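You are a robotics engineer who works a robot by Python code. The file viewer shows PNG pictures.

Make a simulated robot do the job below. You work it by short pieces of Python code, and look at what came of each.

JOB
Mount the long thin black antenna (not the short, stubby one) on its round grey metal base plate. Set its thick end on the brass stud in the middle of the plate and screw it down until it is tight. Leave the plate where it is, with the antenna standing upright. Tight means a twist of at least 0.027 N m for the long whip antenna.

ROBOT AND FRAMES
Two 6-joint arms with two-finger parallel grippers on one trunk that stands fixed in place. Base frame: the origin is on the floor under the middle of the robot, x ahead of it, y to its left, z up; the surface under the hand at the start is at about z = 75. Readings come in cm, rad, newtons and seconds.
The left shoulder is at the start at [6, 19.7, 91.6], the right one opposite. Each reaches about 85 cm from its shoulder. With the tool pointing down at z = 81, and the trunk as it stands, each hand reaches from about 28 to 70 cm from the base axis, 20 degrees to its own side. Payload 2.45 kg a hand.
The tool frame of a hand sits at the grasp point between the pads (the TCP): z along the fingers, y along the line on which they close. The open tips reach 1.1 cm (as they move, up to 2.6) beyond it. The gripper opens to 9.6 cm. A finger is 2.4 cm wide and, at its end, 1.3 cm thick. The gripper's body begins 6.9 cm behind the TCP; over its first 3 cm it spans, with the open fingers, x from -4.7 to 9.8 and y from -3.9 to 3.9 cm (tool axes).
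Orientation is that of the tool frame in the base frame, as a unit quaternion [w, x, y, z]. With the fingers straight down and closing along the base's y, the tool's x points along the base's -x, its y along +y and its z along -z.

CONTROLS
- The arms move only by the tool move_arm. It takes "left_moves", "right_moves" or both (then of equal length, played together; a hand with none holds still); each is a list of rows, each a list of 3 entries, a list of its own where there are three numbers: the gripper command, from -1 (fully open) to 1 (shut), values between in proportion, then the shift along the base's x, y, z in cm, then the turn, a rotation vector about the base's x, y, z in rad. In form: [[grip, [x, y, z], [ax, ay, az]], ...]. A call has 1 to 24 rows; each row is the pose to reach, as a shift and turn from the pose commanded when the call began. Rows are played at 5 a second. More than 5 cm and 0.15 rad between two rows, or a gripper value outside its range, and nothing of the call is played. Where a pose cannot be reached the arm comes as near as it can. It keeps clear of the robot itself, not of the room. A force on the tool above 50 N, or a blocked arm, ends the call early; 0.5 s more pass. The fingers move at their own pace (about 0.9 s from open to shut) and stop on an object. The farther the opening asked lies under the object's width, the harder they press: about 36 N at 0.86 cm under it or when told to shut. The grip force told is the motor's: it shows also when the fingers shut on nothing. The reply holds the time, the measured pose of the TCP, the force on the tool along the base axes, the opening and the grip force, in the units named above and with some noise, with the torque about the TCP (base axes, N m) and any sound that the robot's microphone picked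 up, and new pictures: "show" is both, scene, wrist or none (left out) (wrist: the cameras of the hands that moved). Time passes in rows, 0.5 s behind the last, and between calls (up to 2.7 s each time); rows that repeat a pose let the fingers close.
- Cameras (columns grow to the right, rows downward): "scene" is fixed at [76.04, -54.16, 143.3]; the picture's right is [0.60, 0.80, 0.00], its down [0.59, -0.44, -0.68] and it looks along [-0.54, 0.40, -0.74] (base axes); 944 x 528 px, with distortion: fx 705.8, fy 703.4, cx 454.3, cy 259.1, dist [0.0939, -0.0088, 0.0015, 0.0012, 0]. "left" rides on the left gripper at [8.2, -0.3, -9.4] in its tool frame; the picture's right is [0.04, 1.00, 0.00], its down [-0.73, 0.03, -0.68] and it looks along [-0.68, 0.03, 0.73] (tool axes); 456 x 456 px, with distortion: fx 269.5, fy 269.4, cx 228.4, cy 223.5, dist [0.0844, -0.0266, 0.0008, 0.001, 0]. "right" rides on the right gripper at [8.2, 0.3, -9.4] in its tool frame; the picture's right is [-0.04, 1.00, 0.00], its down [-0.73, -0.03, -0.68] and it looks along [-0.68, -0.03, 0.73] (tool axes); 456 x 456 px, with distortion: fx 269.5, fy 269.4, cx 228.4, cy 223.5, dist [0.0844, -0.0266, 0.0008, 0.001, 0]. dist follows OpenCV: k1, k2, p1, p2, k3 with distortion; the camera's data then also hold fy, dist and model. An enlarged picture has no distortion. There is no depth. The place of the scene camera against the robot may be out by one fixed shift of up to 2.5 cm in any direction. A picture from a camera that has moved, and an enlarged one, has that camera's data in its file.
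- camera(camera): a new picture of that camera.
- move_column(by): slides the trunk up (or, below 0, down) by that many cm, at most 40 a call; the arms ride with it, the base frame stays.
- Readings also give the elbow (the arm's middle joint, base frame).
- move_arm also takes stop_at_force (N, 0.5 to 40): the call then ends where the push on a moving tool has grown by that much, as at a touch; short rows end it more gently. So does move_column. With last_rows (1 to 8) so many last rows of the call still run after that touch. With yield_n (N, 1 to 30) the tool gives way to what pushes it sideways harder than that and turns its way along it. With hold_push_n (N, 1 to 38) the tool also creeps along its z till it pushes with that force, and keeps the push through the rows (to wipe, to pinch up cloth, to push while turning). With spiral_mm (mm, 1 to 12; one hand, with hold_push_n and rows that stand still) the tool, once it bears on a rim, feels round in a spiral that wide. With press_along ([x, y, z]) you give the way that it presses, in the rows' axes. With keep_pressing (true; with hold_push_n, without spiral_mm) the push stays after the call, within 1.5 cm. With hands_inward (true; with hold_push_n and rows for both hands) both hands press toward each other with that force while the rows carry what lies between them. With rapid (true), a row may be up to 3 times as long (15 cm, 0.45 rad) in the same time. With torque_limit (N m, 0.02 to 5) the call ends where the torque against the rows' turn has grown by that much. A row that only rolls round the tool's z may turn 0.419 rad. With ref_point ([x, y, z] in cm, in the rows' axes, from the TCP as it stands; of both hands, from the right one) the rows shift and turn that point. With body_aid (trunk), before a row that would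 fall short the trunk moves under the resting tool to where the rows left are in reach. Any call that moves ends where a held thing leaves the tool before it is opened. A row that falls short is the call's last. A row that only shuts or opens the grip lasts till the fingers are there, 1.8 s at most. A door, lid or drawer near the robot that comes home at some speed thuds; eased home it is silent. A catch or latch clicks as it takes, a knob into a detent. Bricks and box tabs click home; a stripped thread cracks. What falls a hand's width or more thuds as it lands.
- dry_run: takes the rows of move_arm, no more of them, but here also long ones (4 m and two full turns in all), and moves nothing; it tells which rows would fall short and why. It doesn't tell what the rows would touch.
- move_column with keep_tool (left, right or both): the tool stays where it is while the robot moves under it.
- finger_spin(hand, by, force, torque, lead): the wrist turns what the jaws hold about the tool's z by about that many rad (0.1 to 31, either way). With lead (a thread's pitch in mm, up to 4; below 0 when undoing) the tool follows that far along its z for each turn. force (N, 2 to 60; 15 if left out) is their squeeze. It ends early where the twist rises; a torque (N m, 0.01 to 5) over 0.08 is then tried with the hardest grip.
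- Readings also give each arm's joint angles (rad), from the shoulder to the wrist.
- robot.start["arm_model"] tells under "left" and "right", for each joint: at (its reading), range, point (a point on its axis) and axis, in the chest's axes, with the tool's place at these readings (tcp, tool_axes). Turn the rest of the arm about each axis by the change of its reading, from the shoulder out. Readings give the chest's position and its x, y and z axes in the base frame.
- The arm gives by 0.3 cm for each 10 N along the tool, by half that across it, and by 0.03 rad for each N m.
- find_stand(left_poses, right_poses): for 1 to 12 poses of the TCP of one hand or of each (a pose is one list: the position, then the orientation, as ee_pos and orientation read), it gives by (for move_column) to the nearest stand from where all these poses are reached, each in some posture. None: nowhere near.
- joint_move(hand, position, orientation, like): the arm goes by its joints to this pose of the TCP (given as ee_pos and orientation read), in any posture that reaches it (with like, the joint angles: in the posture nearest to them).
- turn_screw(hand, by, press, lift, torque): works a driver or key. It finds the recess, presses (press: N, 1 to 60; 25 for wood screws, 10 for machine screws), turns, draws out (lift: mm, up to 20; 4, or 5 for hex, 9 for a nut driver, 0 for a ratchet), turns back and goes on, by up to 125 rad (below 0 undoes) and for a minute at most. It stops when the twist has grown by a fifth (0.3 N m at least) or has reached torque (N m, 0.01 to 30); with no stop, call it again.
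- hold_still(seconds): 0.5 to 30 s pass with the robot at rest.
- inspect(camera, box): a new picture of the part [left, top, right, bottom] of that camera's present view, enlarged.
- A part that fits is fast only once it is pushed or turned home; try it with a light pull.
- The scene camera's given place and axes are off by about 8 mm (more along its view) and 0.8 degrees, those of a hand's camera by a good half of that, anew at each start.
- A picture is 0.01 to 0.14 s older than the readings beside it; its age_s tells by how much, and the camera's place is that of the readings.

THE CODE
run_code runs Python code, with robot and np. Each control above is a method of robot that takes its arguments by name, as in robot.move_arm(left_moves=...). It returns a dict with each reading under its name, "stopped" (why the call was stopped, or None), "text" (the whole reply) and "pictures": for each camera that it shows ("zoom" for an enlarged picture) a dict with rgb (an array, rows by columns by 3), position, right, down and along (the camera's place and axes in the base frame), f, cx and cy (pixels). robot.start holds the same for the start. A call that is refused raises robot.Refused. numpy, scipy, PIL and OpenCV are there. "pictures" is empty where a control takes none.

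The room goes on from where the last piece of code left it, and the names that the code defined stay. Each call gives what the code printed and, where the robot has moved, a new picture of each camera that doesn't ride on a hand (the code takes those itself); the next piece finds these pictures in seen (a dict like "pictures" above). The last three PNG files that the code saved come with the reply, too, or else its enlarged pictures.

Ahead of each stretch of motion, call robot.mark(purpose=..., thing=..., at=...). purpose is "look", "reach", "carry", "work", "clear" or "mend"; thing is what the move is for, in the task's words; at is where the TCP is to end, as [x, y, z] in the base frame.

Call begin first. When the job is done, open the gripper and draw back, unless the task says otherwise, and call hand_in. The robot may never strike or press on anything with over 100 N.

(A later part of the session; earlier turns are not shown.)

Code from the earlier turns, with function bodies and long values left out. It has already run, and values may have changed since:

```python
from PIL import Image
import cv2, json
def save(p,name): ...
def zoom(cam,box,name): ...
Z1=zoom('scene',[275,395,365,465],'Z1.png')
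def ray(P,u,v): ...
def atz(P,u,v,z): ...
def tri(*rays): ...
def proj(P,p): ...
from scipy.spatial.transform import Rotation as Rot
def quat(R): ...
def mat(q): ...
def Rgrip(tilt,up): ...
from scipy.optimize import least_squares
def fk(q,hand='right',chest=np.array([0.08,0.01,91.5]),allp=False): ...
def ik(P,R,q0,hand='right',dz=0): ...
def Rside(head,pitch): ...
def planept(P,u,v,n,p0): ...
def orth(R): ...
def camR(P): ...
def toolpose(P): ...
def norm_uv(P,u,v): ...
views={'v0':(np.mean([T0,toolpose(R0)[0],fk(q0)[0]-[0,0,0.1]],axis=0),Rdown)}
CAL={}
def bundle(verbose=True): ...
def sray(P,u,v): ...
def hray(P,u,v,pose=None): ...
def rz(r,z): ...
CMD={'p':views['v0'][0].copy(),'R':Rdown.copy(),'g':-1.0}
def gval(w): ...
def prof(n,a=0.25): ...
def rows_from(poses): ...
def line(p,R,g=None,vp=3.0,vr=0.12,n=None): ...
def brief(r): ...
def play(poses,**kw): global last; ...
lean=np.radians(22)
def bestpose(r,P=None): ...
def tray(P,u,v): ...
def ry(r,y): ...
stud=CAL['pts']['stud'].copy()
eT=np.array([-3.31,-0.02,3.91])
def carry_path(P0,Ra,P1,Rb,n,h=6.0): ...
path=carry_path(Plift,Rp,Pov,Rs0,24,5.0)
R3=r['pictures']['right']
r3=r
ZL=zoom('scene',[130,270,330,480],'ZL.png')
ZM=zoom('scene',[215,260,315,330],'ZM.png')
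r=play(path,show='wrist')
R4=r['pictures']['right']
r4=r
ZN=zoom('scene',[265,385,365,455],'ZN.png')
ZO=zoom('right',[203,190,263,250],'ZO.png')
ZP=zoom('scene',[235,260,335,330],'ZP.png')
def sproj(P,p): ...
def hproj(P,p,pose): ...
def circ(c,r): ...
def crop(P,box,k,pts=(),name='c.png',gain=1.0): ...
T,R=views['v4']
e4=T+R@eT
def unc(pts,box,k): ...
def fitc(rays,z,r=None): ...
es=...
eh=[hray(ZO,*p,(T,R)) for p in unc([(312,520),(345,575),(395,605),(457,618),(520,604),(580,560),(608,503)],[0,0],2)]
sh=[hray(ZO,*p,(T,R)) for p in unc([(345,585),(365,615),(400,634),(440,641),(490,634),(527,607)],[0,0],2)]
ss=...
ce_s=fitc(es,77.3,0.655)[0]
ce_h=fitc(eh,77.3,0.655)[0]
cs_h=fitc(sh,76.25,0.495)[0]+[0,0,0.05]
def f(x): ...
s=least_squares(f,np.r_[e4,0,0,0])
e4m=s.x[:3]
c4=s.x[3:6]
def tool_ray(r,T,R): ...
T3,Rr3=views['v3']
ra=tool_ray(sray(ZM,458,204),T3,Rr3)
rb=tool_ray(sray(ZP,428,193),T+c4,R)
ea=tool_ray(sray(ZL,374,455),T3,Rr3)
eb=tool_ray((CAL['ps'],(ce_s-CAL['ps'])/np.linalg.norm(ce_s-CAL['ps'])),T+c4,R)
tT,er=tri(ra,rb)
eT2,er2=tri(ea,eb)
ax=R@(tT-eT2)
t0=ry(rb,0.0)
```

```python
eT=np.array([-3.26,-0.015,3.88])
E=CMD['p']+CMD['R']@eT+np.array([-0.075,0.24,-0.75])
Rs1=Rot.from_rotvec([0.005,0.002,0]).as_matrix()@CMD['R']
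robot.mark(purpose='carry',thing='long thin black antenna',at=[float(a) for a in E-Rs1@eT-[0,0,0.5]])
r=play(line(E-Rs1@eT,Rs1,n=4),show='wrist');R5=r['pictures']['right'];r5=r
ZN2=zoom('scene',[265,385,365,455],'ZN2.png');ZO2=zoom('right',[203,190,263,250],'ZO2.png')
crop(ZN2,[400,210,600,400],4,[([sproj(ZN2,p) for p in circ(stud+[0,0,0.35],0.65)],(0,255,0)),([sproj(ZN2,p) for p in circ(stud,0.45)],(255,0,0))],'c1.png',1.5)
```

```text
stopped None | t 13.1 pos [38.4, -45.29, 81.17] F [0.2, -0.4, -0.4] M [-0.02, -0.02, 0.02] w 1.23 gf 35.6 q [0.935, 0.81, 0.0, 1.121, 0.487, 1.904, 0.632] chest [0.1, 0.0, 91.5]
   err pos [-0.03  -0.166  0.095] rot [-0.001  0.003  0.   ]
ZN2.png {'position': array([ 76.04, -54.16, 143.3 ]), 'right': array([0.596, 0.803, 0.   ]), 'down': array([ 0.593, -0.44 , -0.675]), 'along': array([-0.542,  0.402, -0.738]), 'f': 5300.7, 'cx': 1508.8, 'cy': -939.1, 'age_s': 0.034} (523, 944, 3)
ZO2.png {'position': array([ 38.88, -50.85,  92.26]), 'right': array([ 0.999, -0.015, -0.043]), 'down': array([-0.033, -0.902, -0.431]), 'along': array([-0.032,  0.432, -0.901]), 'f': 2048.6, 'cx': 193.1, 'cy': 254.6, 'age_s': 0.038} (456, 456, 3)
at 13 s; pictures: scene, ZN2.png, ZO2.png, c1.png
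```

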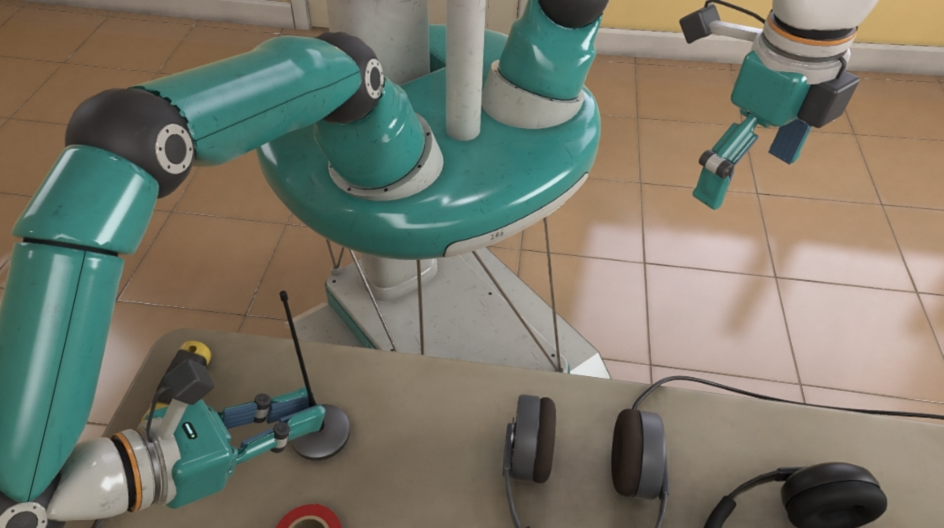

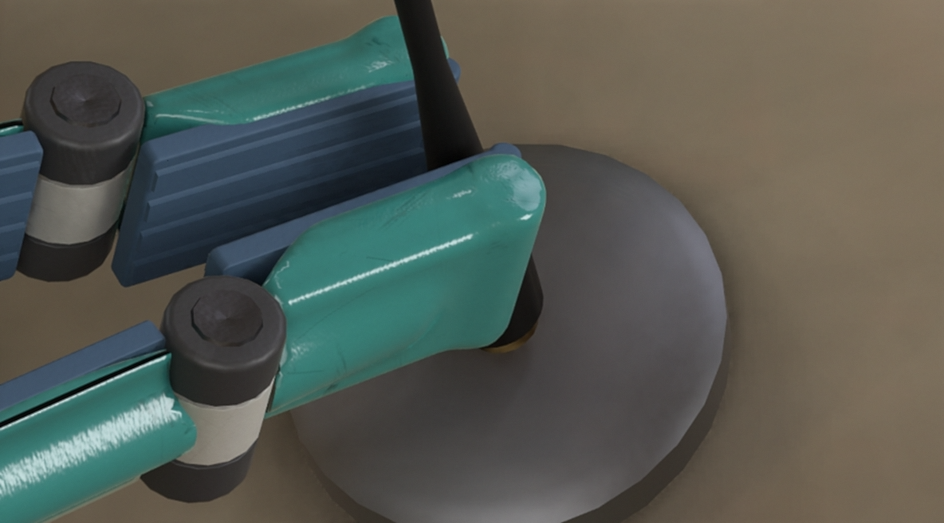

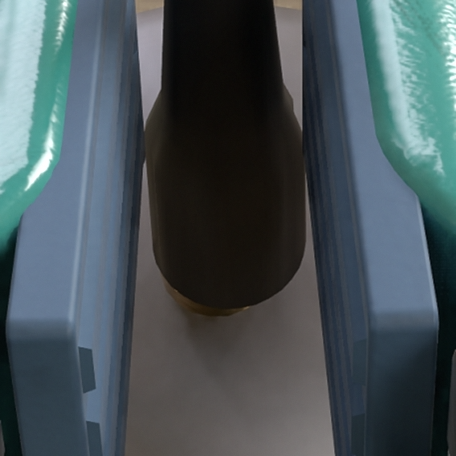

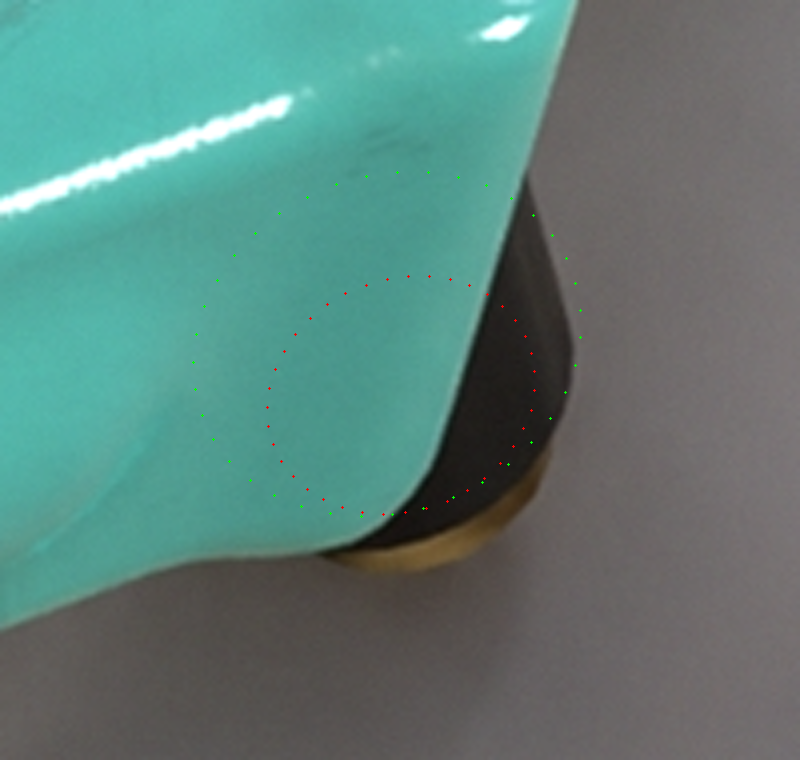

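```python
p0=CMD['p'].copy()
ps=[(1.0,p0+np.array([-0.13,0.01,-z]),CMD['R']) for z in (0.08,0.16,0.26,0.36,0.46,0.56,0.66,0.76,0.86)]
r=play(ps,stop_at_force=2.5,show='wrist');R6=r['pictures']['right'];r6=r
print(p0)
ZN3=zoom('scene',[265,385,365,455],'ZN3.png');ZO3=zoom('right',[203,190,263,250],'ZO3.png')
crop(ZN3,[400,210,600,400],4,[([sproj(ZN2,p) for p in circ(stud+[0,0,0.0],0.65)],(0,255,0)),([sproj(ZN2,p) for p in circ(stud-[0,0,0.35],0.65)],(255,0,0))],'c1.png',1.5)
```

```text
stopped stopped in row 5 (right hand): the force on the tool changed by as much as was asked; the commanded pose now lies on the row's line, as far along as the tool got | t 14.7 pos [38.25, -45.18, 80.91] F [-0.3, 0.3, 1.2] M [-0.07, -0.03, 0.01] w 1.23 gf 35.3 q [0.939, 0.81, 0.0, 1.127, 0.483, 1.899, 0.627] chest [0.08, 0.01, 91.49]
   err pos [-0.05  -0.066  0.695] rot [-0.     0.003 -0.002]
time_s: 14.7
left_ee_pos: [50.7, -1.24, 97.61]
left_orientation: [-0.001, 0.0, 1.0, 0.0]
left_wrist_force: [0.5, -0.8, 0.0]
left_ft_torque: [0.01, -0.02, -0.02]
left_grip_width: 9.59
left_grip_force: 0.0
left_joint angles: [-0.581, 0.728, 0.0, 1.075, -0.29, 1.538, 0.62]
left_elbow: [26.58, 14.57, 117.34]
right_ee_pos: [38.25, -45.18, 80.91]
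right_orientation: [-0.398, 0.587, 0.584, 0.396]
right_wrist_force: [-0.3, 0.3, 1.2]
right_ft_torque: [-0.07, -0.03, 0.01]
right_grip_width: 1.23
right_grip_force: 35.3
right_joint angles: [0.939, 0.81, 0.0, 1.127, 0.483, 1.899, 0.627]
right_elbow: [21.72, -46.85, 103.62]
right joints allow a turn about the tool's z of: [2.269, -3.491]
trunk travel left (down, up): [-39.1, 19.9]
chest position: [0.08, 0.01, 91.49]
chest axes: [[1.0, 0.0, -0.0004], [0.0, 1.0, 0.0], [0.0004, 0.0, 1.0]]
stopped in row 5 (right hand): the force on the tool changed by as much as was asked; the commanded pose now lies on the row's line, as far along as the tool got
[ 38.43  -45.124  81.075]
ZN3.png {'position': array([ 76.04, -54.16, 143.3 ]), 'right': array([0.596, 0.803, 0.   ]), 'down': array([ 0.593, -0.44 , -0.675]), 'along': array([-0.542,  0.402, -0.738]), 'f': 5300.7, 'cx': 1508.8, 'cy': -939.1, 'age_s': 0.041} (523, 944, 3)
ZO3.png {'position': array([ 38.8 , -50.83,  92.04]), 'right': array([ 0.999, -0.016, -0.041]), 'down': array([-0.032, -0.902, -0.43 ]), 'along': array([-0.03 ,  0.431, -0.902]), 'f': 2048.6, 'cx': 193.1, 'cy': 254.6, 'age_s': 0.044} (456, 456, 3)
at 15 s; pictures: scene, ZN3.png, ZO3.png, c1.png
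```

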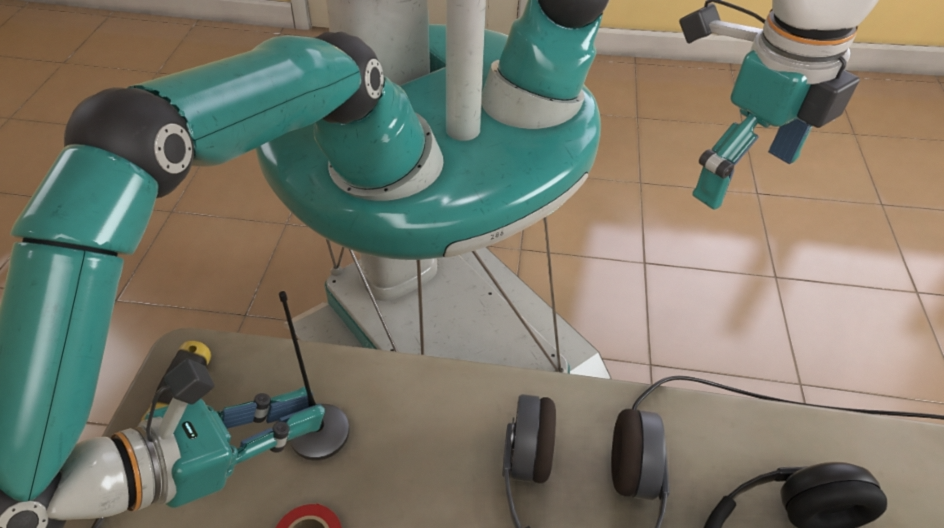

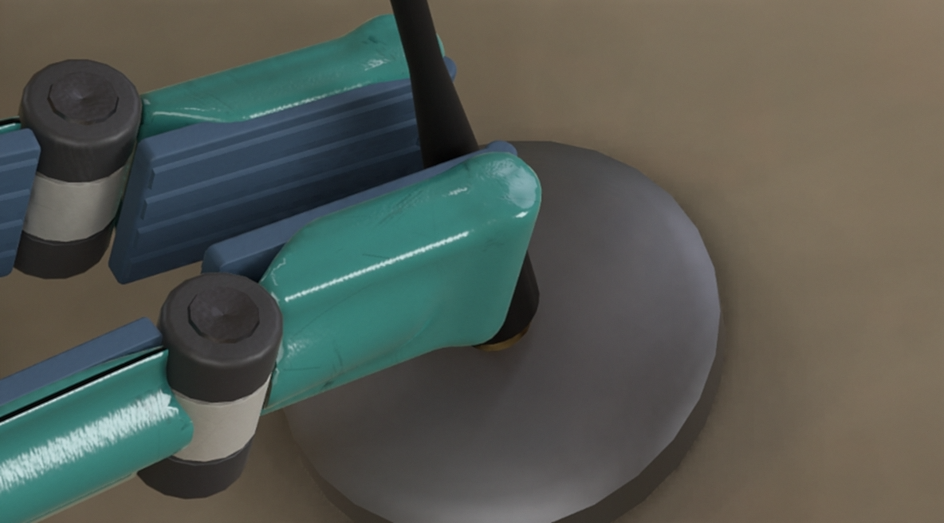

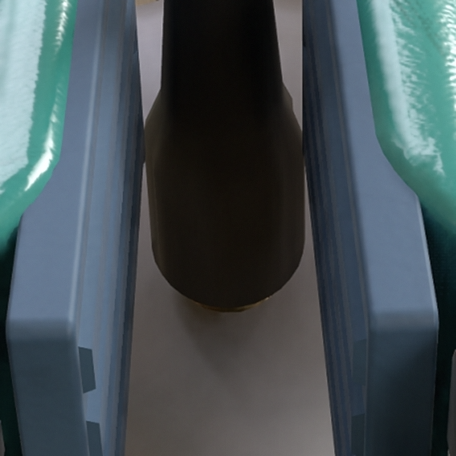

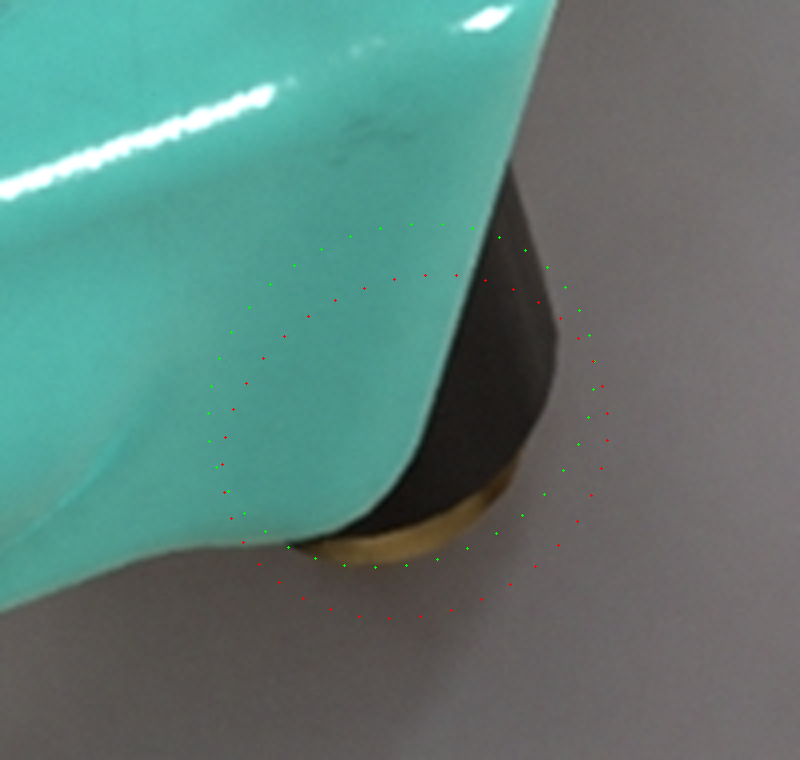

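```python
CMD.update(p=np.array([p0[0]-0.13,p0[1]+0.01,80.85]),R=Rs1)
def swing(ang,shift,n,**kw):
    global last
    ref=CMD['R']@eT;E=CMD['p']+ref
    rows=[[1.0,[float(a) for a in np.array(shift)*s],[0,0,float(ang*s)]] for s in prof(n)]
    last=robot.move_arm(right_moves=rows,ref_point=[float(a) for a in ref],**kw)
    Rn=Rot.from_rotvec([0,0,ang]).as_matrix()@CMD['R']
    CMD.update(R=Rn,p=E+shift-Rn@eT);brief(last);print(last['text'].split('chest axes')[1]);return last
E=CMD['p']+CMD['R']@eT;print(E)
robot.mark(purpose='work',thing='long thin black antenna',at=[float(a) for a in E-Rside(np.radians(5),lean)@eT])
r=swing(-0.6,np.array([0.03,-0.07,0]),8,hold_push_n=2.0,press_along=[0,0,-1],show='wrist');R7=r['pictures']['right'];r7=r
ZN4=zoom('scene',[265,395,365,465],'ZN4.png');ZO4=zoom('right',[160,130,310,280],'ZO4.png');ZP4=zoom('scene',[235,260,335,330],'ZP4.png')
```

```text
[ 38.276 -42.716  76.386]
stopped None | t 16.8 pos [37.0, -44.77, 80.85] F [-0.2, 1.4, 1.0] M [-0.05, 0.03, 0.04] w 1.23 gf 35.4 q [1.126, 0.531, 0.0, 1.705, 0.826, 1.433, 0.574] chest [0.09, 0.01, 91.5]
   err pos [0.028 0.009 0.   ] rot [-0.001  0.002  0.001]
: [[1.0, 0.0, -0.0005], [0.0, 1.0, 0.0], [0.0005, 0.0, 1.0]]
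ZN4.png {'position': array([ 76.04, -54.16, 143.3 ]), 'right': array([0.596, 0.803, 0.   ]), 'down': array([ 0.593, -0.44 , -0.675]), 'along': array([-0.542,  0.402, -0.738]), 'f': 5306.9, 'cx': 1509.7, 'cy': -1014.3, 'age_s': 0.049} (523, 944, 3)
ZO4.png {'position': array([ 34.03, -49.67,  92.08]), 'right': array([ 0.816, -0.577, -0.038]), 'down': array([-0.535, -0.728, -0.428]), 'along': array([ 0.219,  0.37 , -0.903]), 'f': 824.9, 'cx': 208.4, 'cy': 283.6, 'age_s': 0.053} (456, 456, 3)
ZP4.png {'position': array([ 76.04, -54.16, 143.3 ]), 'right': array([0.596, 0.803, 0.   ]), 'down': array([ 0.593, -0.44 , -0.675]), 'along': array([-0.542,  0.402, -0.738]), 'f': 5269.9, 'cx': 1728.4, 'cy': -6.2, 'age_s': 0.049} (523, 944, 3)
at 17 s; pictures: scene, ZN4.png, ZO4.png, ZP4.png
```

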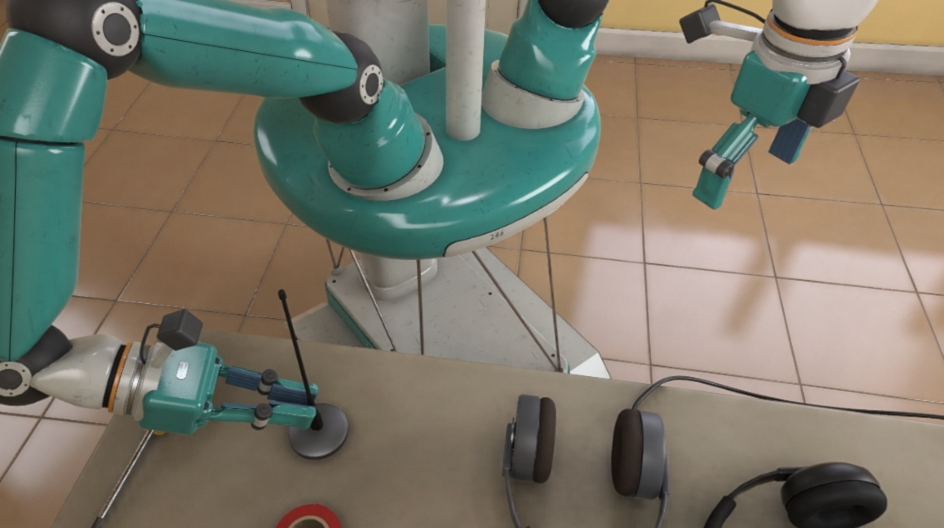

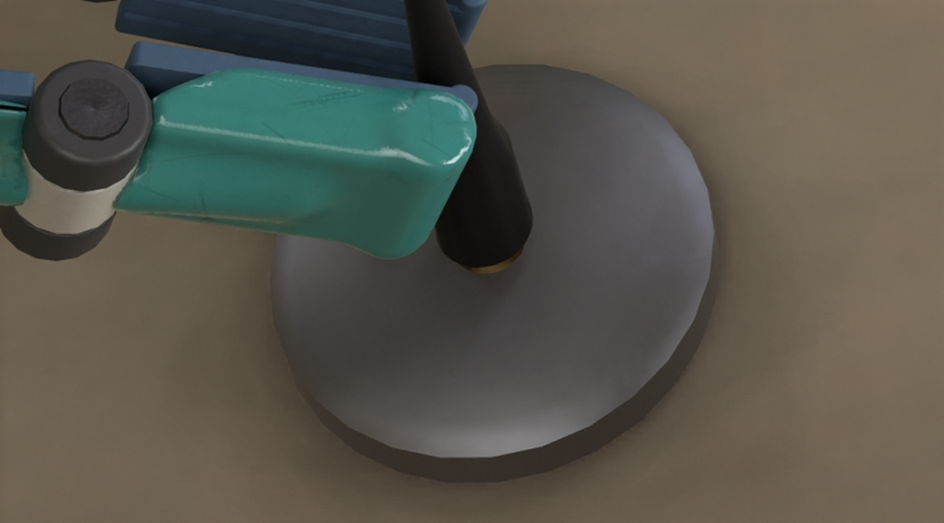

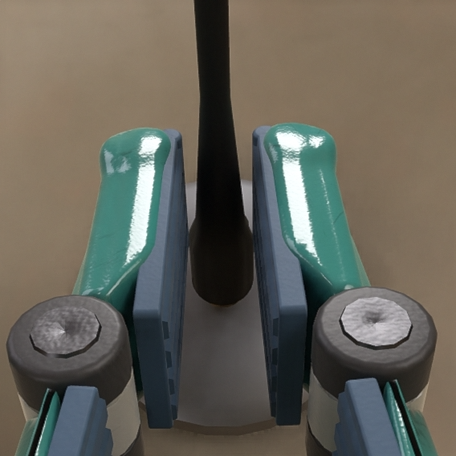

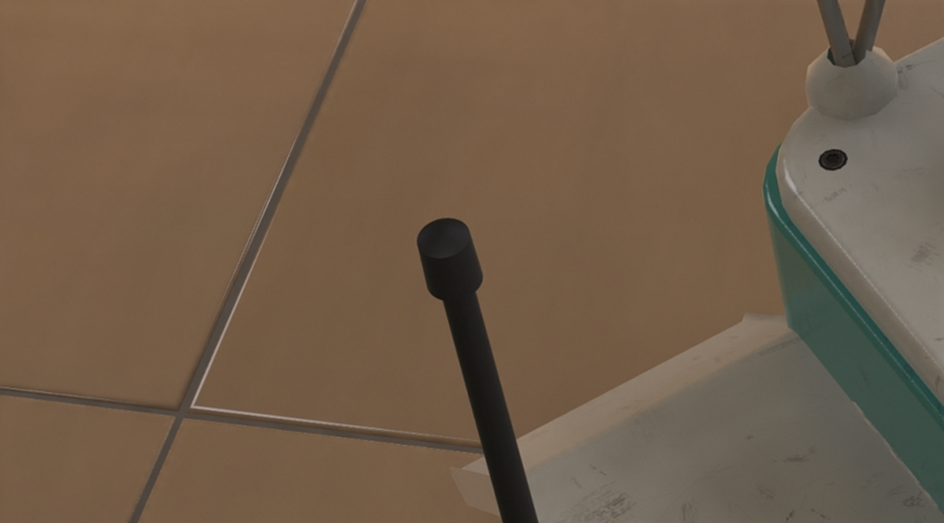

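```python
def plate_fit(Z,c0,angs=(-20,150),zt=75.6,verbose=True):
    # outer edge of the plate's top face along radial lines
    g=cv2.GaussianBlur(Z['rgb'].astype(np.float32),(0,0),0.8)
    from scipy.ndimage import map_coordinates
    pts=[]
    for a in np.radians(np.arange(angs[0],angs[1],0.5)):
        rr=np.arange(2.78,3.12,0.004)
        uv=np.array([sproj(Z,[c0[0]+x*np.cos(a),c0[1]+x*np.sin(a),zt]) for x in rr])
        v=np.stack([map_coordinates(g[...,k],[uv[:,1],uv[:,0]],order=3,prefilter=False) for k in range(3)],1)
        gr=np.linalg.norm(np.gradient(v,axis=0),axis=1);i=gr.argmax();pts.append([c0[0]+rr[i]*np.cos(a),c0[1]+rr[i]*np.sin(a)])
    P=np.array(pts)
    s=least_squares(lambda x:np.linalg.norm(P-x[:2],axis=1)-x[2],[c0[0],c0[1],2.97],loss='soft_l1',f_scale=0.01)
    an=np.arctan2(P[:,1]-s.x[1],P[:,0]-s.x[0]);res=np.clip(s.fun,-0.03,0.03)
    sp={n:np.mean(res*np.exp(1j*n*an)) for n in (20,24,28,32,36)}
    if verbose: print(s.x,{n:(round(abs(v)*1e3,1),round(np.degrees(np.angle(v))/n,1)) for n,v in sp.items()})
    return s.x
plate_fit(Z1,stud);plate_fit(ZN4,stud+[-0.06,-0.17,0])
ref=CMD['R']@eT
rows=[[1.0,[0,0,0],[0,0,float(-0.92*s)]] for s in prof(11)]
E=CMD['p']+ref
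ps=[(1.0,E-Rot.from_rotvec(a[2]).as_matrix()@ref,Rot.from_rotvec(a[2]).as_matrix()@CMD['R']) for a in rows]
t=robot.dry_run(right_moves=rows_from(ps))['text'];print(t)
if 'every row' in t:
    r=swing(-0.92,np.array([0.0,0.0,0]),11,hold_push_n=2.0,press_along=[0,0,-1],show='wrist');R8=r['pictures']['right'];r8=r
    ZN5=zoom('scene',[265,395,365,465],'ZN5.png');ZO5=zoom('right',[160,130,310,280],'ZO5.png');ZP5=zoom('scene',[235,260,335,330],'ZP5.png')
    plate_fit(ZN5,stud+[-0.06,-0.17,0])
```

```text
[ 38.484 -42.961   2.971] {20: (np.float64(0.1), np.float64(-4.7)), 24: (np.float64(0.2), np.float64(5.6)), 28: (np.float64(3.9), np.float64(-5.4)), 32: (np.float64(0.1), np.float64(-0.1)), 36: (np.float64(0.1), np.float64(-4.7))}
[ 38.3   -43.064   2.981] {20: (np.float64(0.3), np.float64(-3.3)), 24: (np.float64(0.4), np.float64(-7.2)), 28: (np.float64(3.7), np.float64(-3.8)), 32: (np.float64(0.2), np.float64(-2.1)), 36: (np.float64(0.2), np.float64(-5.0))}
every row is in reach
stopped None | t 19.4 pos [35.93, -43.02, 80.84] F [-0.3, 0.4, 2.0] M [0.03, 0.06, 0.01] w 1.23 gf 35.8 q [1.196, 0.255, 0.0, 2.522, 1.874, 1.058, -0.003] chest [0.07, 0.01, 91.5]
   err pos [ 0.018 -0.089 -0.01 ] rot [-0.004  0.002 -0.001]
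: [[1.0, 0.0, -0.0003], [0.0, 1.0, -0.0001], [0.0003, 0.0001, 1.0]]
ZN5.png {'position': array([ 76.04, -54.16, 143.3 ]), 'right': array([0.596, 0.803, 0.   ]), 'down': array([ 0.593, -0.44 , -0.675]), 'along': array([-0.542,  0.402, -0.738]), 'f': 5306.9, 'cx': 1509.7, 'cy': -1014.3, 'age_s': 0.027} (523, 944, 3)
ZO5.png {'position': array([ 30.27, -43.64,  91.9 ]), 'right': array([ 0.034, -0.999, -0.035]), 'down': array([-0.904, -0.016, -0.427]), 'along': array([ 0.426,  0.046, -0.903]), 'f': 824.9, 'cx': 208.4, 'cy': 283.6, 'age_s': 0.03} (456, 456, 3)
ZP5.png {'position': array([ 76.04, -54.16, 143.3 ]), 'right': array([0.596, 0.803, 0.   ]), 'down': array([ 0.593, -0.44 , -0.675]), 'along': array([-0.542,  0.402, -0.738]), 'f': 5269.9, 'cx': 1728.4, 'cy': -6.2, 'age_s': 0.027} (523, 944, 3)
[ 38.299 -42.986   2.934] {20: (np.float64(0.6), np.float64(-8.2)), 24: (np.float64(1.0), np.float64(-5.6)), 28: (np.float64(2.1), np.float64(-5.8)), 32: (np.float64(1.4), np.float64(-5.2)), 36: (np.float64(0.6), np.float64(0.2))}
at 19 s; pictures: scene, ZN5.png, ZO5.png, ZP5.png
```

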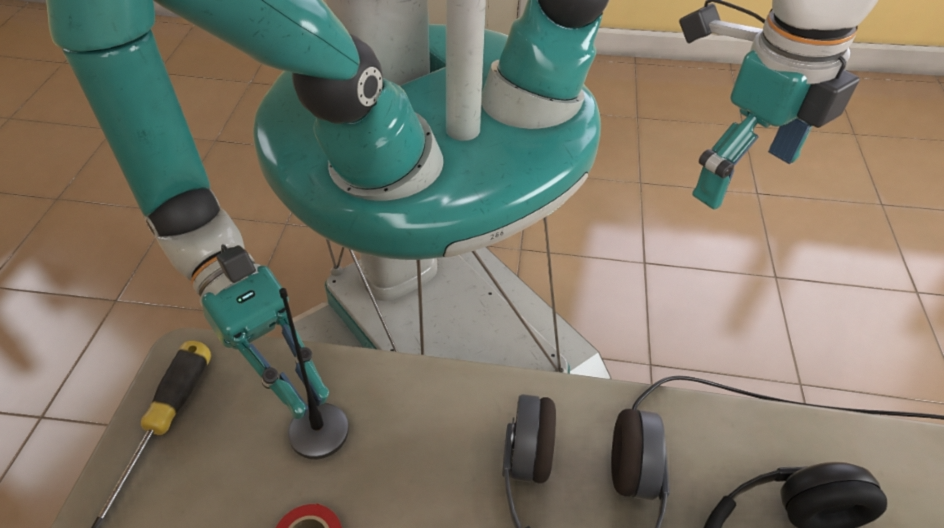

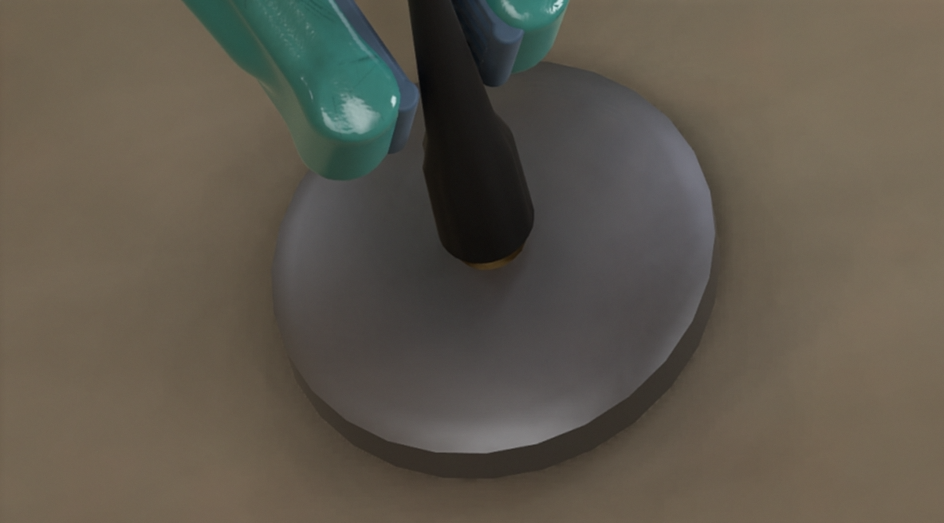

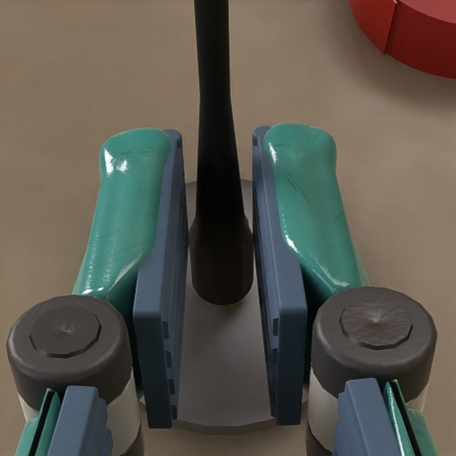

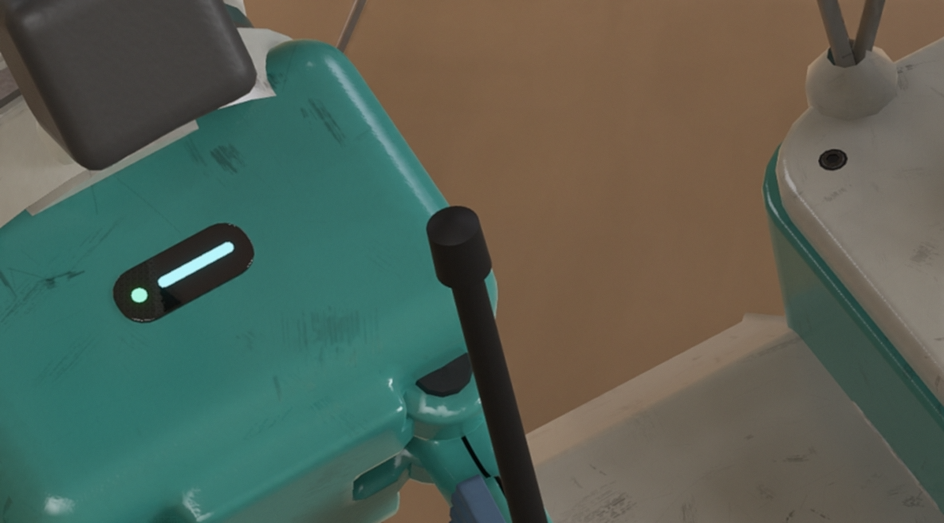

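```python
c5=plate_fit(ZN5,[38.22,-43.03,0],angs=(-20,120))
robot.mark(purpose='clear',thing='long thin black antenna',at=[float(a) for a in CMD['p']])
r=play([(gval(4.5),CMD['p'],CMD['R'])],show='wrist');R9=r['pictures']['right'];r9=r;save(R9,'R9.png')
ZN6=zoom('scene',[265,395,365,465],'ZN6.png');ZP6=zoom('scene',[235,260,335,330],'ZP6.png')
ZO6=robot.inspect(camera='right',box=[160,150,310,300])['pictures']['zoom']
c6=plate_fit(ZN6,[38.22,-43.03,0],angs=(-20,100))
def clearance(p,R,w,A,ztop=97.4):
    pts=np.array([[A[0],A[1],z] for z in np.arange(76,ztop,0.2)]);L=(pts-p)@R
    bx=[([-1.6,w/2,-7],[1.6,w/2+2.5,2.6]),([-1.6,-w/2-2.5,-7],[1.6,-w/2,2.6]),([-5,-4.2,-22],[4.2,4.2,-6.3]),([3,-2.2,-13],[10.2,2.2,-6.9])]
    return [round(float(np.linalg.norm(np.maximum(0,np.maximum(np.array(a)-L,L-np.array(b))),axis=1).min()),1) for a,b in bx]
A=np.array([38.25,-42.9]);Rtop=Rside(np.radians(90),np.pi/2);Ptop=np.array([A[0],A[1],97.5])
P0=CMD['p'];rv=Rot.from_matrix(Rtop@CMD['R'].T).as_rotvec();print(np.linalg.norm(rv))
c1=P0+[-2,0,9];c2=Ptop+[-1.5,-1.5,0]
path=[];q=np.array(r['right_joint angles'])
for s in prof(22,0.18):
    p=(1-s)**3*P0+3*s*(1-s)**2*c1+3*s*s*(1-s)*c2+s**3*Ptop;Rr=Rot.from_rotvec(rv*s**1.15).as_matrix()@CMD['R']
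    path.append((gval(4.5),p,Rr));q,e=ik(p,Rr,q);print(p,q,round(e,2),clearance(p,Rr,4.5,A))
print(robot.dry_run(right_moves=rows_from(path))['text'])
```

```text
[ 38.268 -43.012   2.967] {20: (np.float64(0.1), np.float64(-0.1)), 24: (np.float64(0.9), np.float64(-6.8)), 28: (np.float64(3.8), np.float64(-5.4)), 32: (np.float64(0.6), np.float64(-5.0)), 36: (np.float64(0.2), np.float64(1.9))}
stopped None | t 20.3 pos [35.97, -43.02, 80.81] F [-0.6, 0.4, -0.2] M [-0.01, -0.03, -0.01] w 4.46 gf 0.0 q [1.197, 0.26, 0.0, 2.52, 1.873, 1.063, 0.0] chest [0.08, 0.0, 91.5]
   err pos [ 0.058 -0.089 -0.04 ] rot [ 0.004 -0.002  0.001]
ZN6.png {'position': array([ 76.04, -54.16, 143.3 ]), 'right': array([0.596, 0.803, 0.   ]), 'down': array([ 0.593, -0.44 , -0.675]), 'along': array([-0.542,  0.402, -0.738]), 'f': 5306.9, 'cx': 1509.7, 'cy': -1014.3, 'age_s': 0.047} (523, 944, 3)
ZP6.png {'position': array([ 76.04, -54.16, 143.3 ]), 'right': array([0.596, 0.803, 0.   ]), 'down': array([ 0.593, -0.44 , -0.675]), 'along': array([-0.542,  0.402, -0.738]), 'f': 5269.9, 'cx': 1728.4, 'cy': -6.2, 'age_s': 0.047} (523, 944, 3)
[ 38.257 -43.027   2.973] {20: (np.float64(0.6), np.float64(-5.2)), 24: (np.float64(0.8), np.float64(-5.3)), 28: (np.float64(3.6), np.float64(-5.3)), 32: (np.float64(0.7), np.float64(-5.5)), 36: (np.float64(0.2), np.float64(3.2))}
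1.8558012553160903
[ 35.871 -42.931  81.039] [ 1.196  0.256  0.     2.519  1.867  1.057 -0.001] 0.0 [2.1, 2.3, 6.7, 5.0]
[ 35.755 -42.935  81.603] [1.196 0.226 0.    2.513 1.834 1.034 0.03 ] 0.0 [2.1, 2.4, 6.7, 4.9]
[ 35.59  -42.948  82.533] [1.192 0.176 0.    2.497 1.769 0.995 0.086] 0.0 [2.0, 2.5, 6.7, 4.8]
[ 35.414 -42.98   83.814] [1.182 0.111 0.    2.467 1.666 0.944 0.175] 0.0 [1.8, 2.6, 6.6, 4.5]
[ 35.286 -43.034  85.227] [1.163 0.046 0.    2.423 1.534 0.896 0.287] 0.0 [1.7, 2.7, 6.4, 4.0]
[ 35.228 -43.101  86.596] [ 1.138 -0.008  0.     2.372  1.389  0.861  0.408] 0.0 [1.5, 2.8, 6.0, 3.7]
[ 35.233 -43.177  87.914] [ 1.105 -0.051  0.     2.314  1.236  0.841  0.533] 0.0 [1.4, 2.9, 5.6, 3.9]
[ 35.297 -43.257  89.175] [ 1.065 -0.082  0.     2.251  1.079  0.835  0.657] 0.0 [1.3, 3.0, 5.0, 4.1]
[ 35.411 -43.337  90.372] [ 1.02  -0.103  0.     2.185  0.923  0.843  0.775] 0.0 [1.1, 3.0, 4.4, 4.3]
[ 35.571 -43.412  91.499] [ 0.97  -0.115  0.     2.116  0.77   0.864  0.884] 0.0 [1.1, 3.0, 4.1, 4.5]
[ 35.769 -43.478  92.55 ] [ 0.914 -0.118  0.     2.047  0.625  0.895  0.981] 0.0 [1.0, 3.0, 4.2, 4.8]
[ 35.999 -43.53   93.518] [ 0.856 -0.113  0.     1.978  0.488  0.937  1.064] 0.0 [0.9, 2.9, 4.5, 5.1]
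[ 36.255 -43.564  94.396] [ 0.794 -0.102  0.     1.91   0.36   0.986  1.131] 0.0 [0.9, 2.9, 4.8, 5.4]
[ 36.531 -43.575  95.178] [ 0.731 -0.086  0.     1.845  0.242  1.041  1.185] 0.0 [0.8, 2.8, 5.2, 5.8]
[ 36.82  -43.558  95.859] [ 0.667 -0.066  0.     1.784  0.132  1.099  1.224] 0.0 [1.0, 2.7, 5.5, 6.3]
[ 37.116 -43.51   96.43 ] [ 0.604 -0.042  0.     1.729  0.029  1.158  1.25 ] 0.0 [1.2, 2.6, 5.8, 6.7]
[ 37.413 -43.425  96.886] [ 0.541 -0.016  0.     1.681 -0.068  1.216  1.265] 0.0 [1.5, 2.5, 6.0, 7.0]
[ 37.704 -43.298  97.221] [ 0.479  0.011  0.     1.641 -0.16   1.272  1.269] 0.0 [1.8, 2.4, 6.2, 7.3]
[ 37.952 -43.149  97.411] [ 0.427  0.035  0.     1.614 -0.237  1.317  1.267] 0.0 [2.0, 2.4, 6.3, 7.5]
[ 38.121 -43.019  97.482] [ 0.39   0.052  0.     1.6   -0.291  1.346  1.263] 0.0 [2.1, 2.3, 6.4, 7.6]
[ 38.218 -42.931  97.499] [ 0.369  0.062  0.     1.593 -0.323  1.363  1.259] 0.0 [2.2, 2.3, 6.4, 7.6]
[ 38.25 -42.9   97.5 ] [ 0.362  0.066  0.     1.592 -0.334  1.368  1.258] 0.0 [2.2, 2.2, 6.4, 7.6]
every row is in reach
at 20 s; pictures: scene, R9.png, ZN6.png, ZP6.png
```

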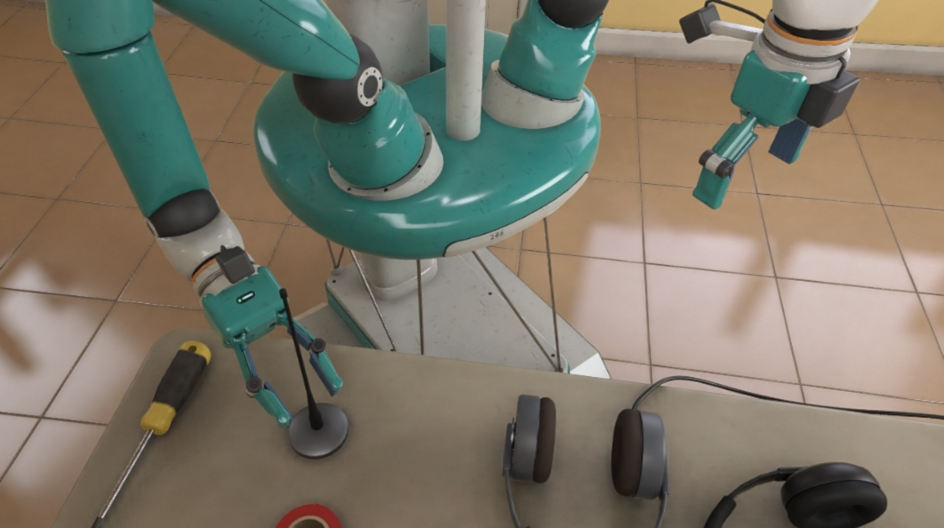

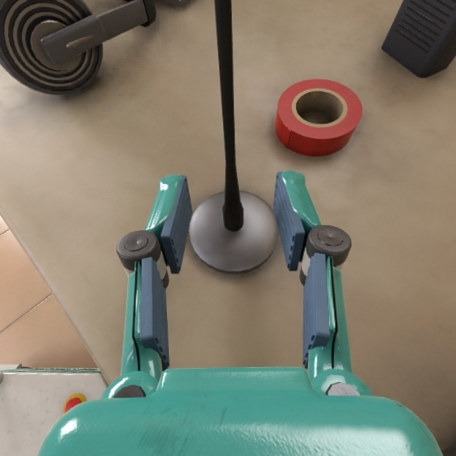

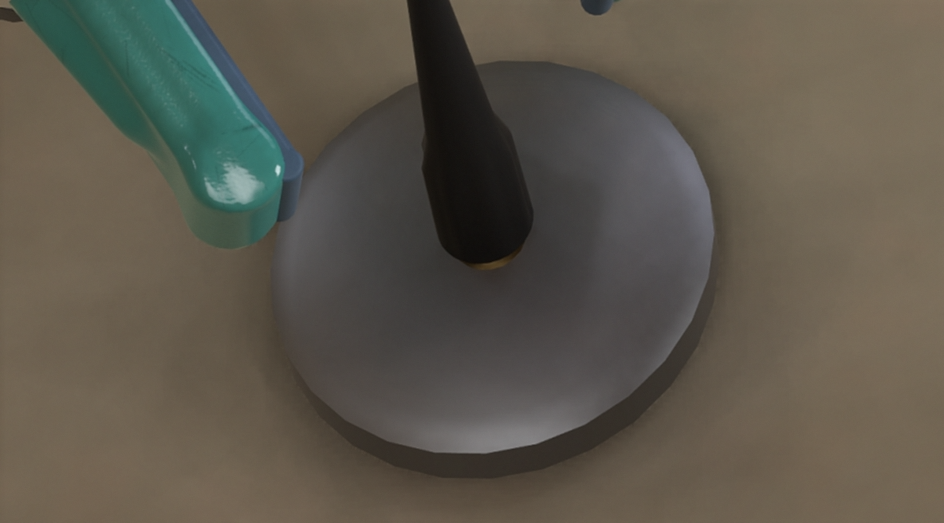

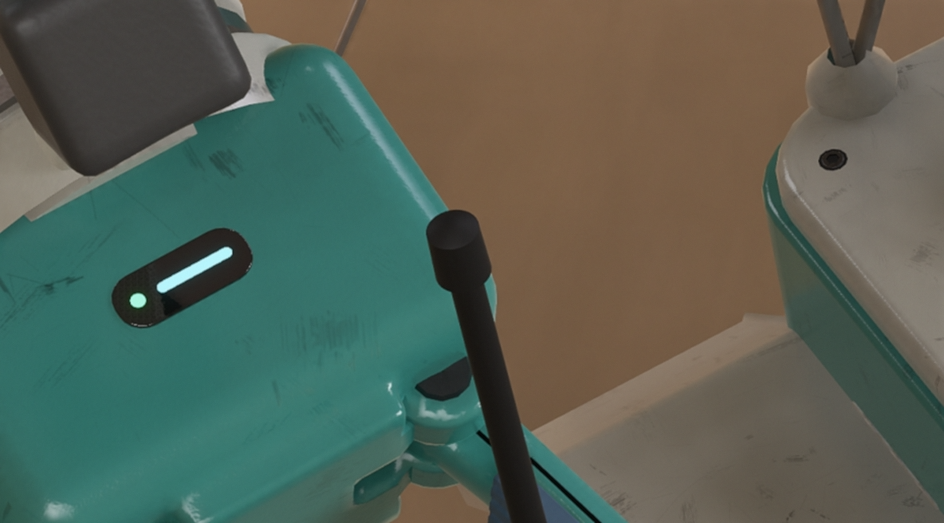

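```python
c1=P0+[-2,-1.1,9];c2=Ptop+[-1.0,-3.0,0]
path=[];cl=[]
for s in prof(20,0.18):
    p=(1-s)**3*P0+3*s*(1-s)**2*c1+3*s*s*(1-s)*c2+s**3*Ptop;Rr=Rot.from_rotvec(rv*s**1.15).as_matrix()@CMD['R']
    path.append((gval(4.5),p,Rr));cl.append(min(clearance(p,Rr,4.5,A)))
print(cl)
t=robot.dry_run(right_moves=rows_from(path))['text'];print(t)
if min(cl)>=1.7 and 'every row' in t:
    robot.mark(purpose='reach',thing='top of the long thin black antenna',at=[38.25,-42.9,96.2])
    r=play(path,show='wrist');R10=r['pictures']['right'];r10=r;save(R10,'R10.png')
    ZQ=zoom('right',[140,0,330,270],'ZQ.png');ZP7=zoom('scene',[225,250,345,340],'ZP7.png')
```

```text
[2.2, 2.2, 2.2, 2.2, 2.2, 2.1, 2.1, 2.0, 2.0, 1.9, 1.9, 1.8, 1.7, 1.6, 1.8, 1.9, 2.1, 2.2, 2.2, 2.2]
every row is in reach
at 20 s; pictures: scene
```

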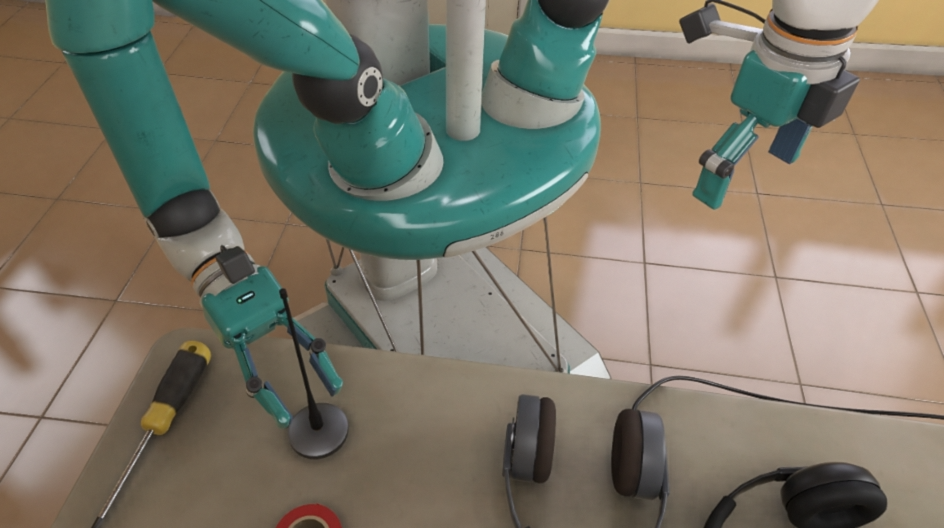

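```python
robot.mark(purpose='reach',thing='top of the long thin black antenna',at=[38.25,-42.9,96.2])
r=play(path,show='wrist');R10=r['pictures']['right'];r10=r;save(R10,'R10.png')
ZQ=zoom('right',[140,0,330,270],'ZQ.png');ZP7=zoom('scene',[225,250,345,340],'ZP7.png')
```

```text
stopped None | t 24.7 pos [38.28, -43.11, 97.43] F [0.1, -0.1, 0.3] M [0.01, -0.01, 0.01] w 4.46 gf 0.0 q [0.36, 0.063, 0.0, 1.587, -0.335, 1.375, 1.257] chest [0.09, 0.01, 91.5]
   err pos [ 0.03 -0.21 -0.07] rot [-0.003  0.     0.003]
ZQ.png {'position': array([ 38.51, -34.7 , 106.99]), 'right': array([ 0.999, -0.037, -0.001]), 'down': array([-0.026, -0.733,  0.68 ]), 'along': array([-0.026, -0.679, -0.733]), 'f': 470.5, 'cx': 216.9, 'cy': 375.0, 'age_s': 0.036} (456, 456, 3)
ZP7.png {'position': array([ 76.04, -54.16, 143.3 ]), 'right': array([0.596, 0.803, 0.   ]), 'down': array([ 0.593, -0.44 , -0.675]), 'along': array([-0.542,  0.402, -0.738]), 'f': 4101.5, 'cx': 1449.1, 'cy': 52.9, 'age_s': 0.032} (523, 944, 3)
at 25 s; pictures: scene, R10.png, ZQ.png, ZP7.png
```

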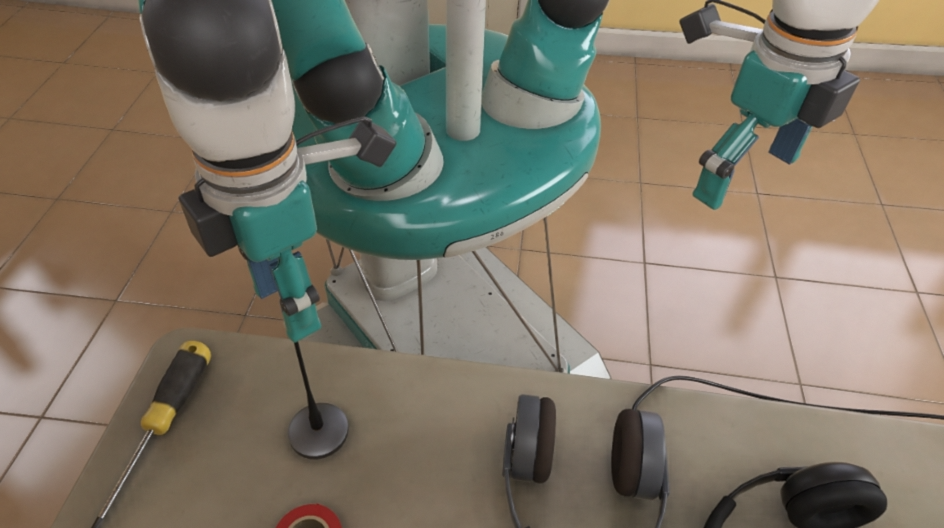

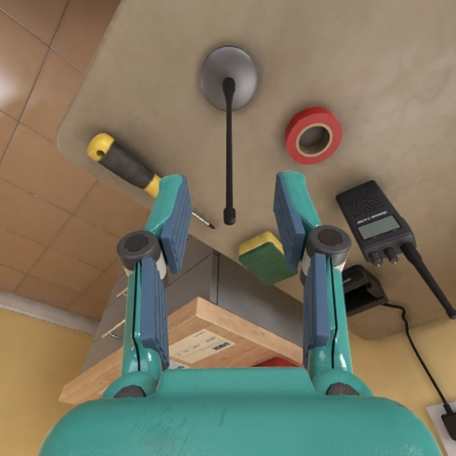

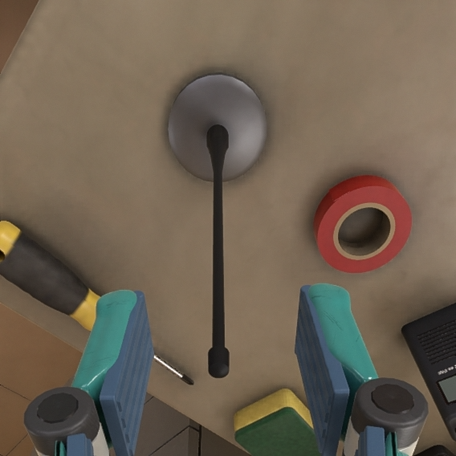

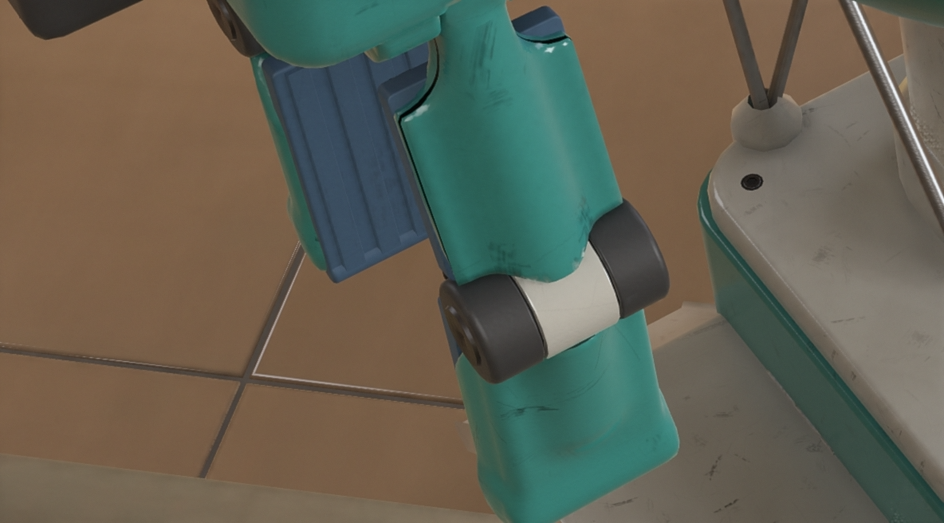

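```python
ZR=zoom('right',[195,180,271,256],'ZR.png');ZS=zoom('right',[191,40,267,116],'ZS.png');ZT=zoom('scene',[255,300,355,370],'ZT.png')
views['v10']=bestpose(r10,R10);T,R=views['v10']
tp,er=tri(hray(ZQ,218.5,368,(T,R)),sray(ZP6,453,230));print('tip',tp,er,'in tool',R.T@(tp-T))
print('tip by scene at z',rz(sray(ZP6,453,230),97.25))
print('plate by hand',rz(hray(ZQ,217.7,129,(T,R)),75.6))
for uv,s in (((337,283),-1),):
    o,dd=sray(ZP7,*uv);print(ry((R.T@(o-T),R.T@dd),s*2.23))
print(r10['text'])
```

```text
ZR.png {'position': array([ 38.51, -34.7 , 106.99]), 'right': array([ 0.999, -0.037, -0.001]), 'down': array([-0.026, -0.733,  0.68 ]), 'along': array([-0.026, -0.679, -0.733]), 'f': 1618.9, 'cx': 200.4, 'cy': 260.8, 'age_s': 0.036} (456, 456, 3)
ZS.png {'position': array([ 38.51, -34.7 , 106.99]), 'right': array([ 0.999, -0.037, -0.001]), 'down': array([-0.026, -0.733,  0.68 ]), 'along': array([-0.026, -0.679, -0.733]), 'f': 1637.6, 'cx': 224.5, 'cy': 1091.5, 'age_s': 0.036} (456, 456, 3)
ZT.png {'position': array([ 76.04, -54.16, 143.3 ]), 'right': array([0.596, 0.803, 0.   ]), 'down': array([ 0.593, -0.44 , -0.675]), 'along': array([-0.542,  0.402, -0.738]), 'f': 5263.8, 'cx': 1578.7, 'cy': -303.2, 'age_s': 0.032} (523, 944, 3)
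fk [ 38.185 -42.932  97.739] others [array([ 38.28, -43.11,  97.43]), array([ 38.25, -42.9 ,  97.5 ]), array([ 38.214, -42.929,  97.616])]
tip [ 38.102 -42.829  97.286] [0.01055838719449848, 0.010558387194507036] in tool [ 0.151 -0.146  0.229]
tip by scene at z [ 38.084 -42.816  97.25 ]
plate by hand [ 38.083 -42.819  75.6  ]
[-1.084 -2.23   2.416]
time_s: 24.7
left_ee_pos: [50.72, -1.25, 97.61]
left_orientation: [-0.001, 0.0, 1.0, 0.0]
left_wrist_force: [-0.3, -0.1, 0.1]
left_ft_torque: [0.03, 0.03, 0.0]
left_grip_width: 9.59
left_grip_force: 0.0
left_joint angles: [-0.581, 0.728, 0.0, 1.075, -0.29, 1.538, 0.62]
left_elbow: [26.58, 14.57, 117.34]
right_ee_pos: [38.28, -43.11, 97.43]
right_orientation: [0.001, 0.706, 0.708, -0.001]
right_wrist_force: [0.1, -0.1, 0.3]
right_ft_torque: [0.01, -0.01, 0.01]
right_grip_width: 4.46
right_grip_force: 0.0
right_joint angles: [0.36, 0.063, 0.0, 1.587, -0.335, 1.375, 1.257]
right_elbow: [11.42, -33.07, 121.93]
right joints allow a turn about the tool's z of: [1.745, -4.189]
trunk travel left (down, up): [-39.1, 19.9]
chest position: [0.09, 0.01, 91.5]
chest axes: [[1.0, 0.0, -0.0006], [0.0, 1.0, 0.0], [0.0006, 0.0, 1.0]]
at 25 s; pictures: ZR.png, ZS.png, ZT.png
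```

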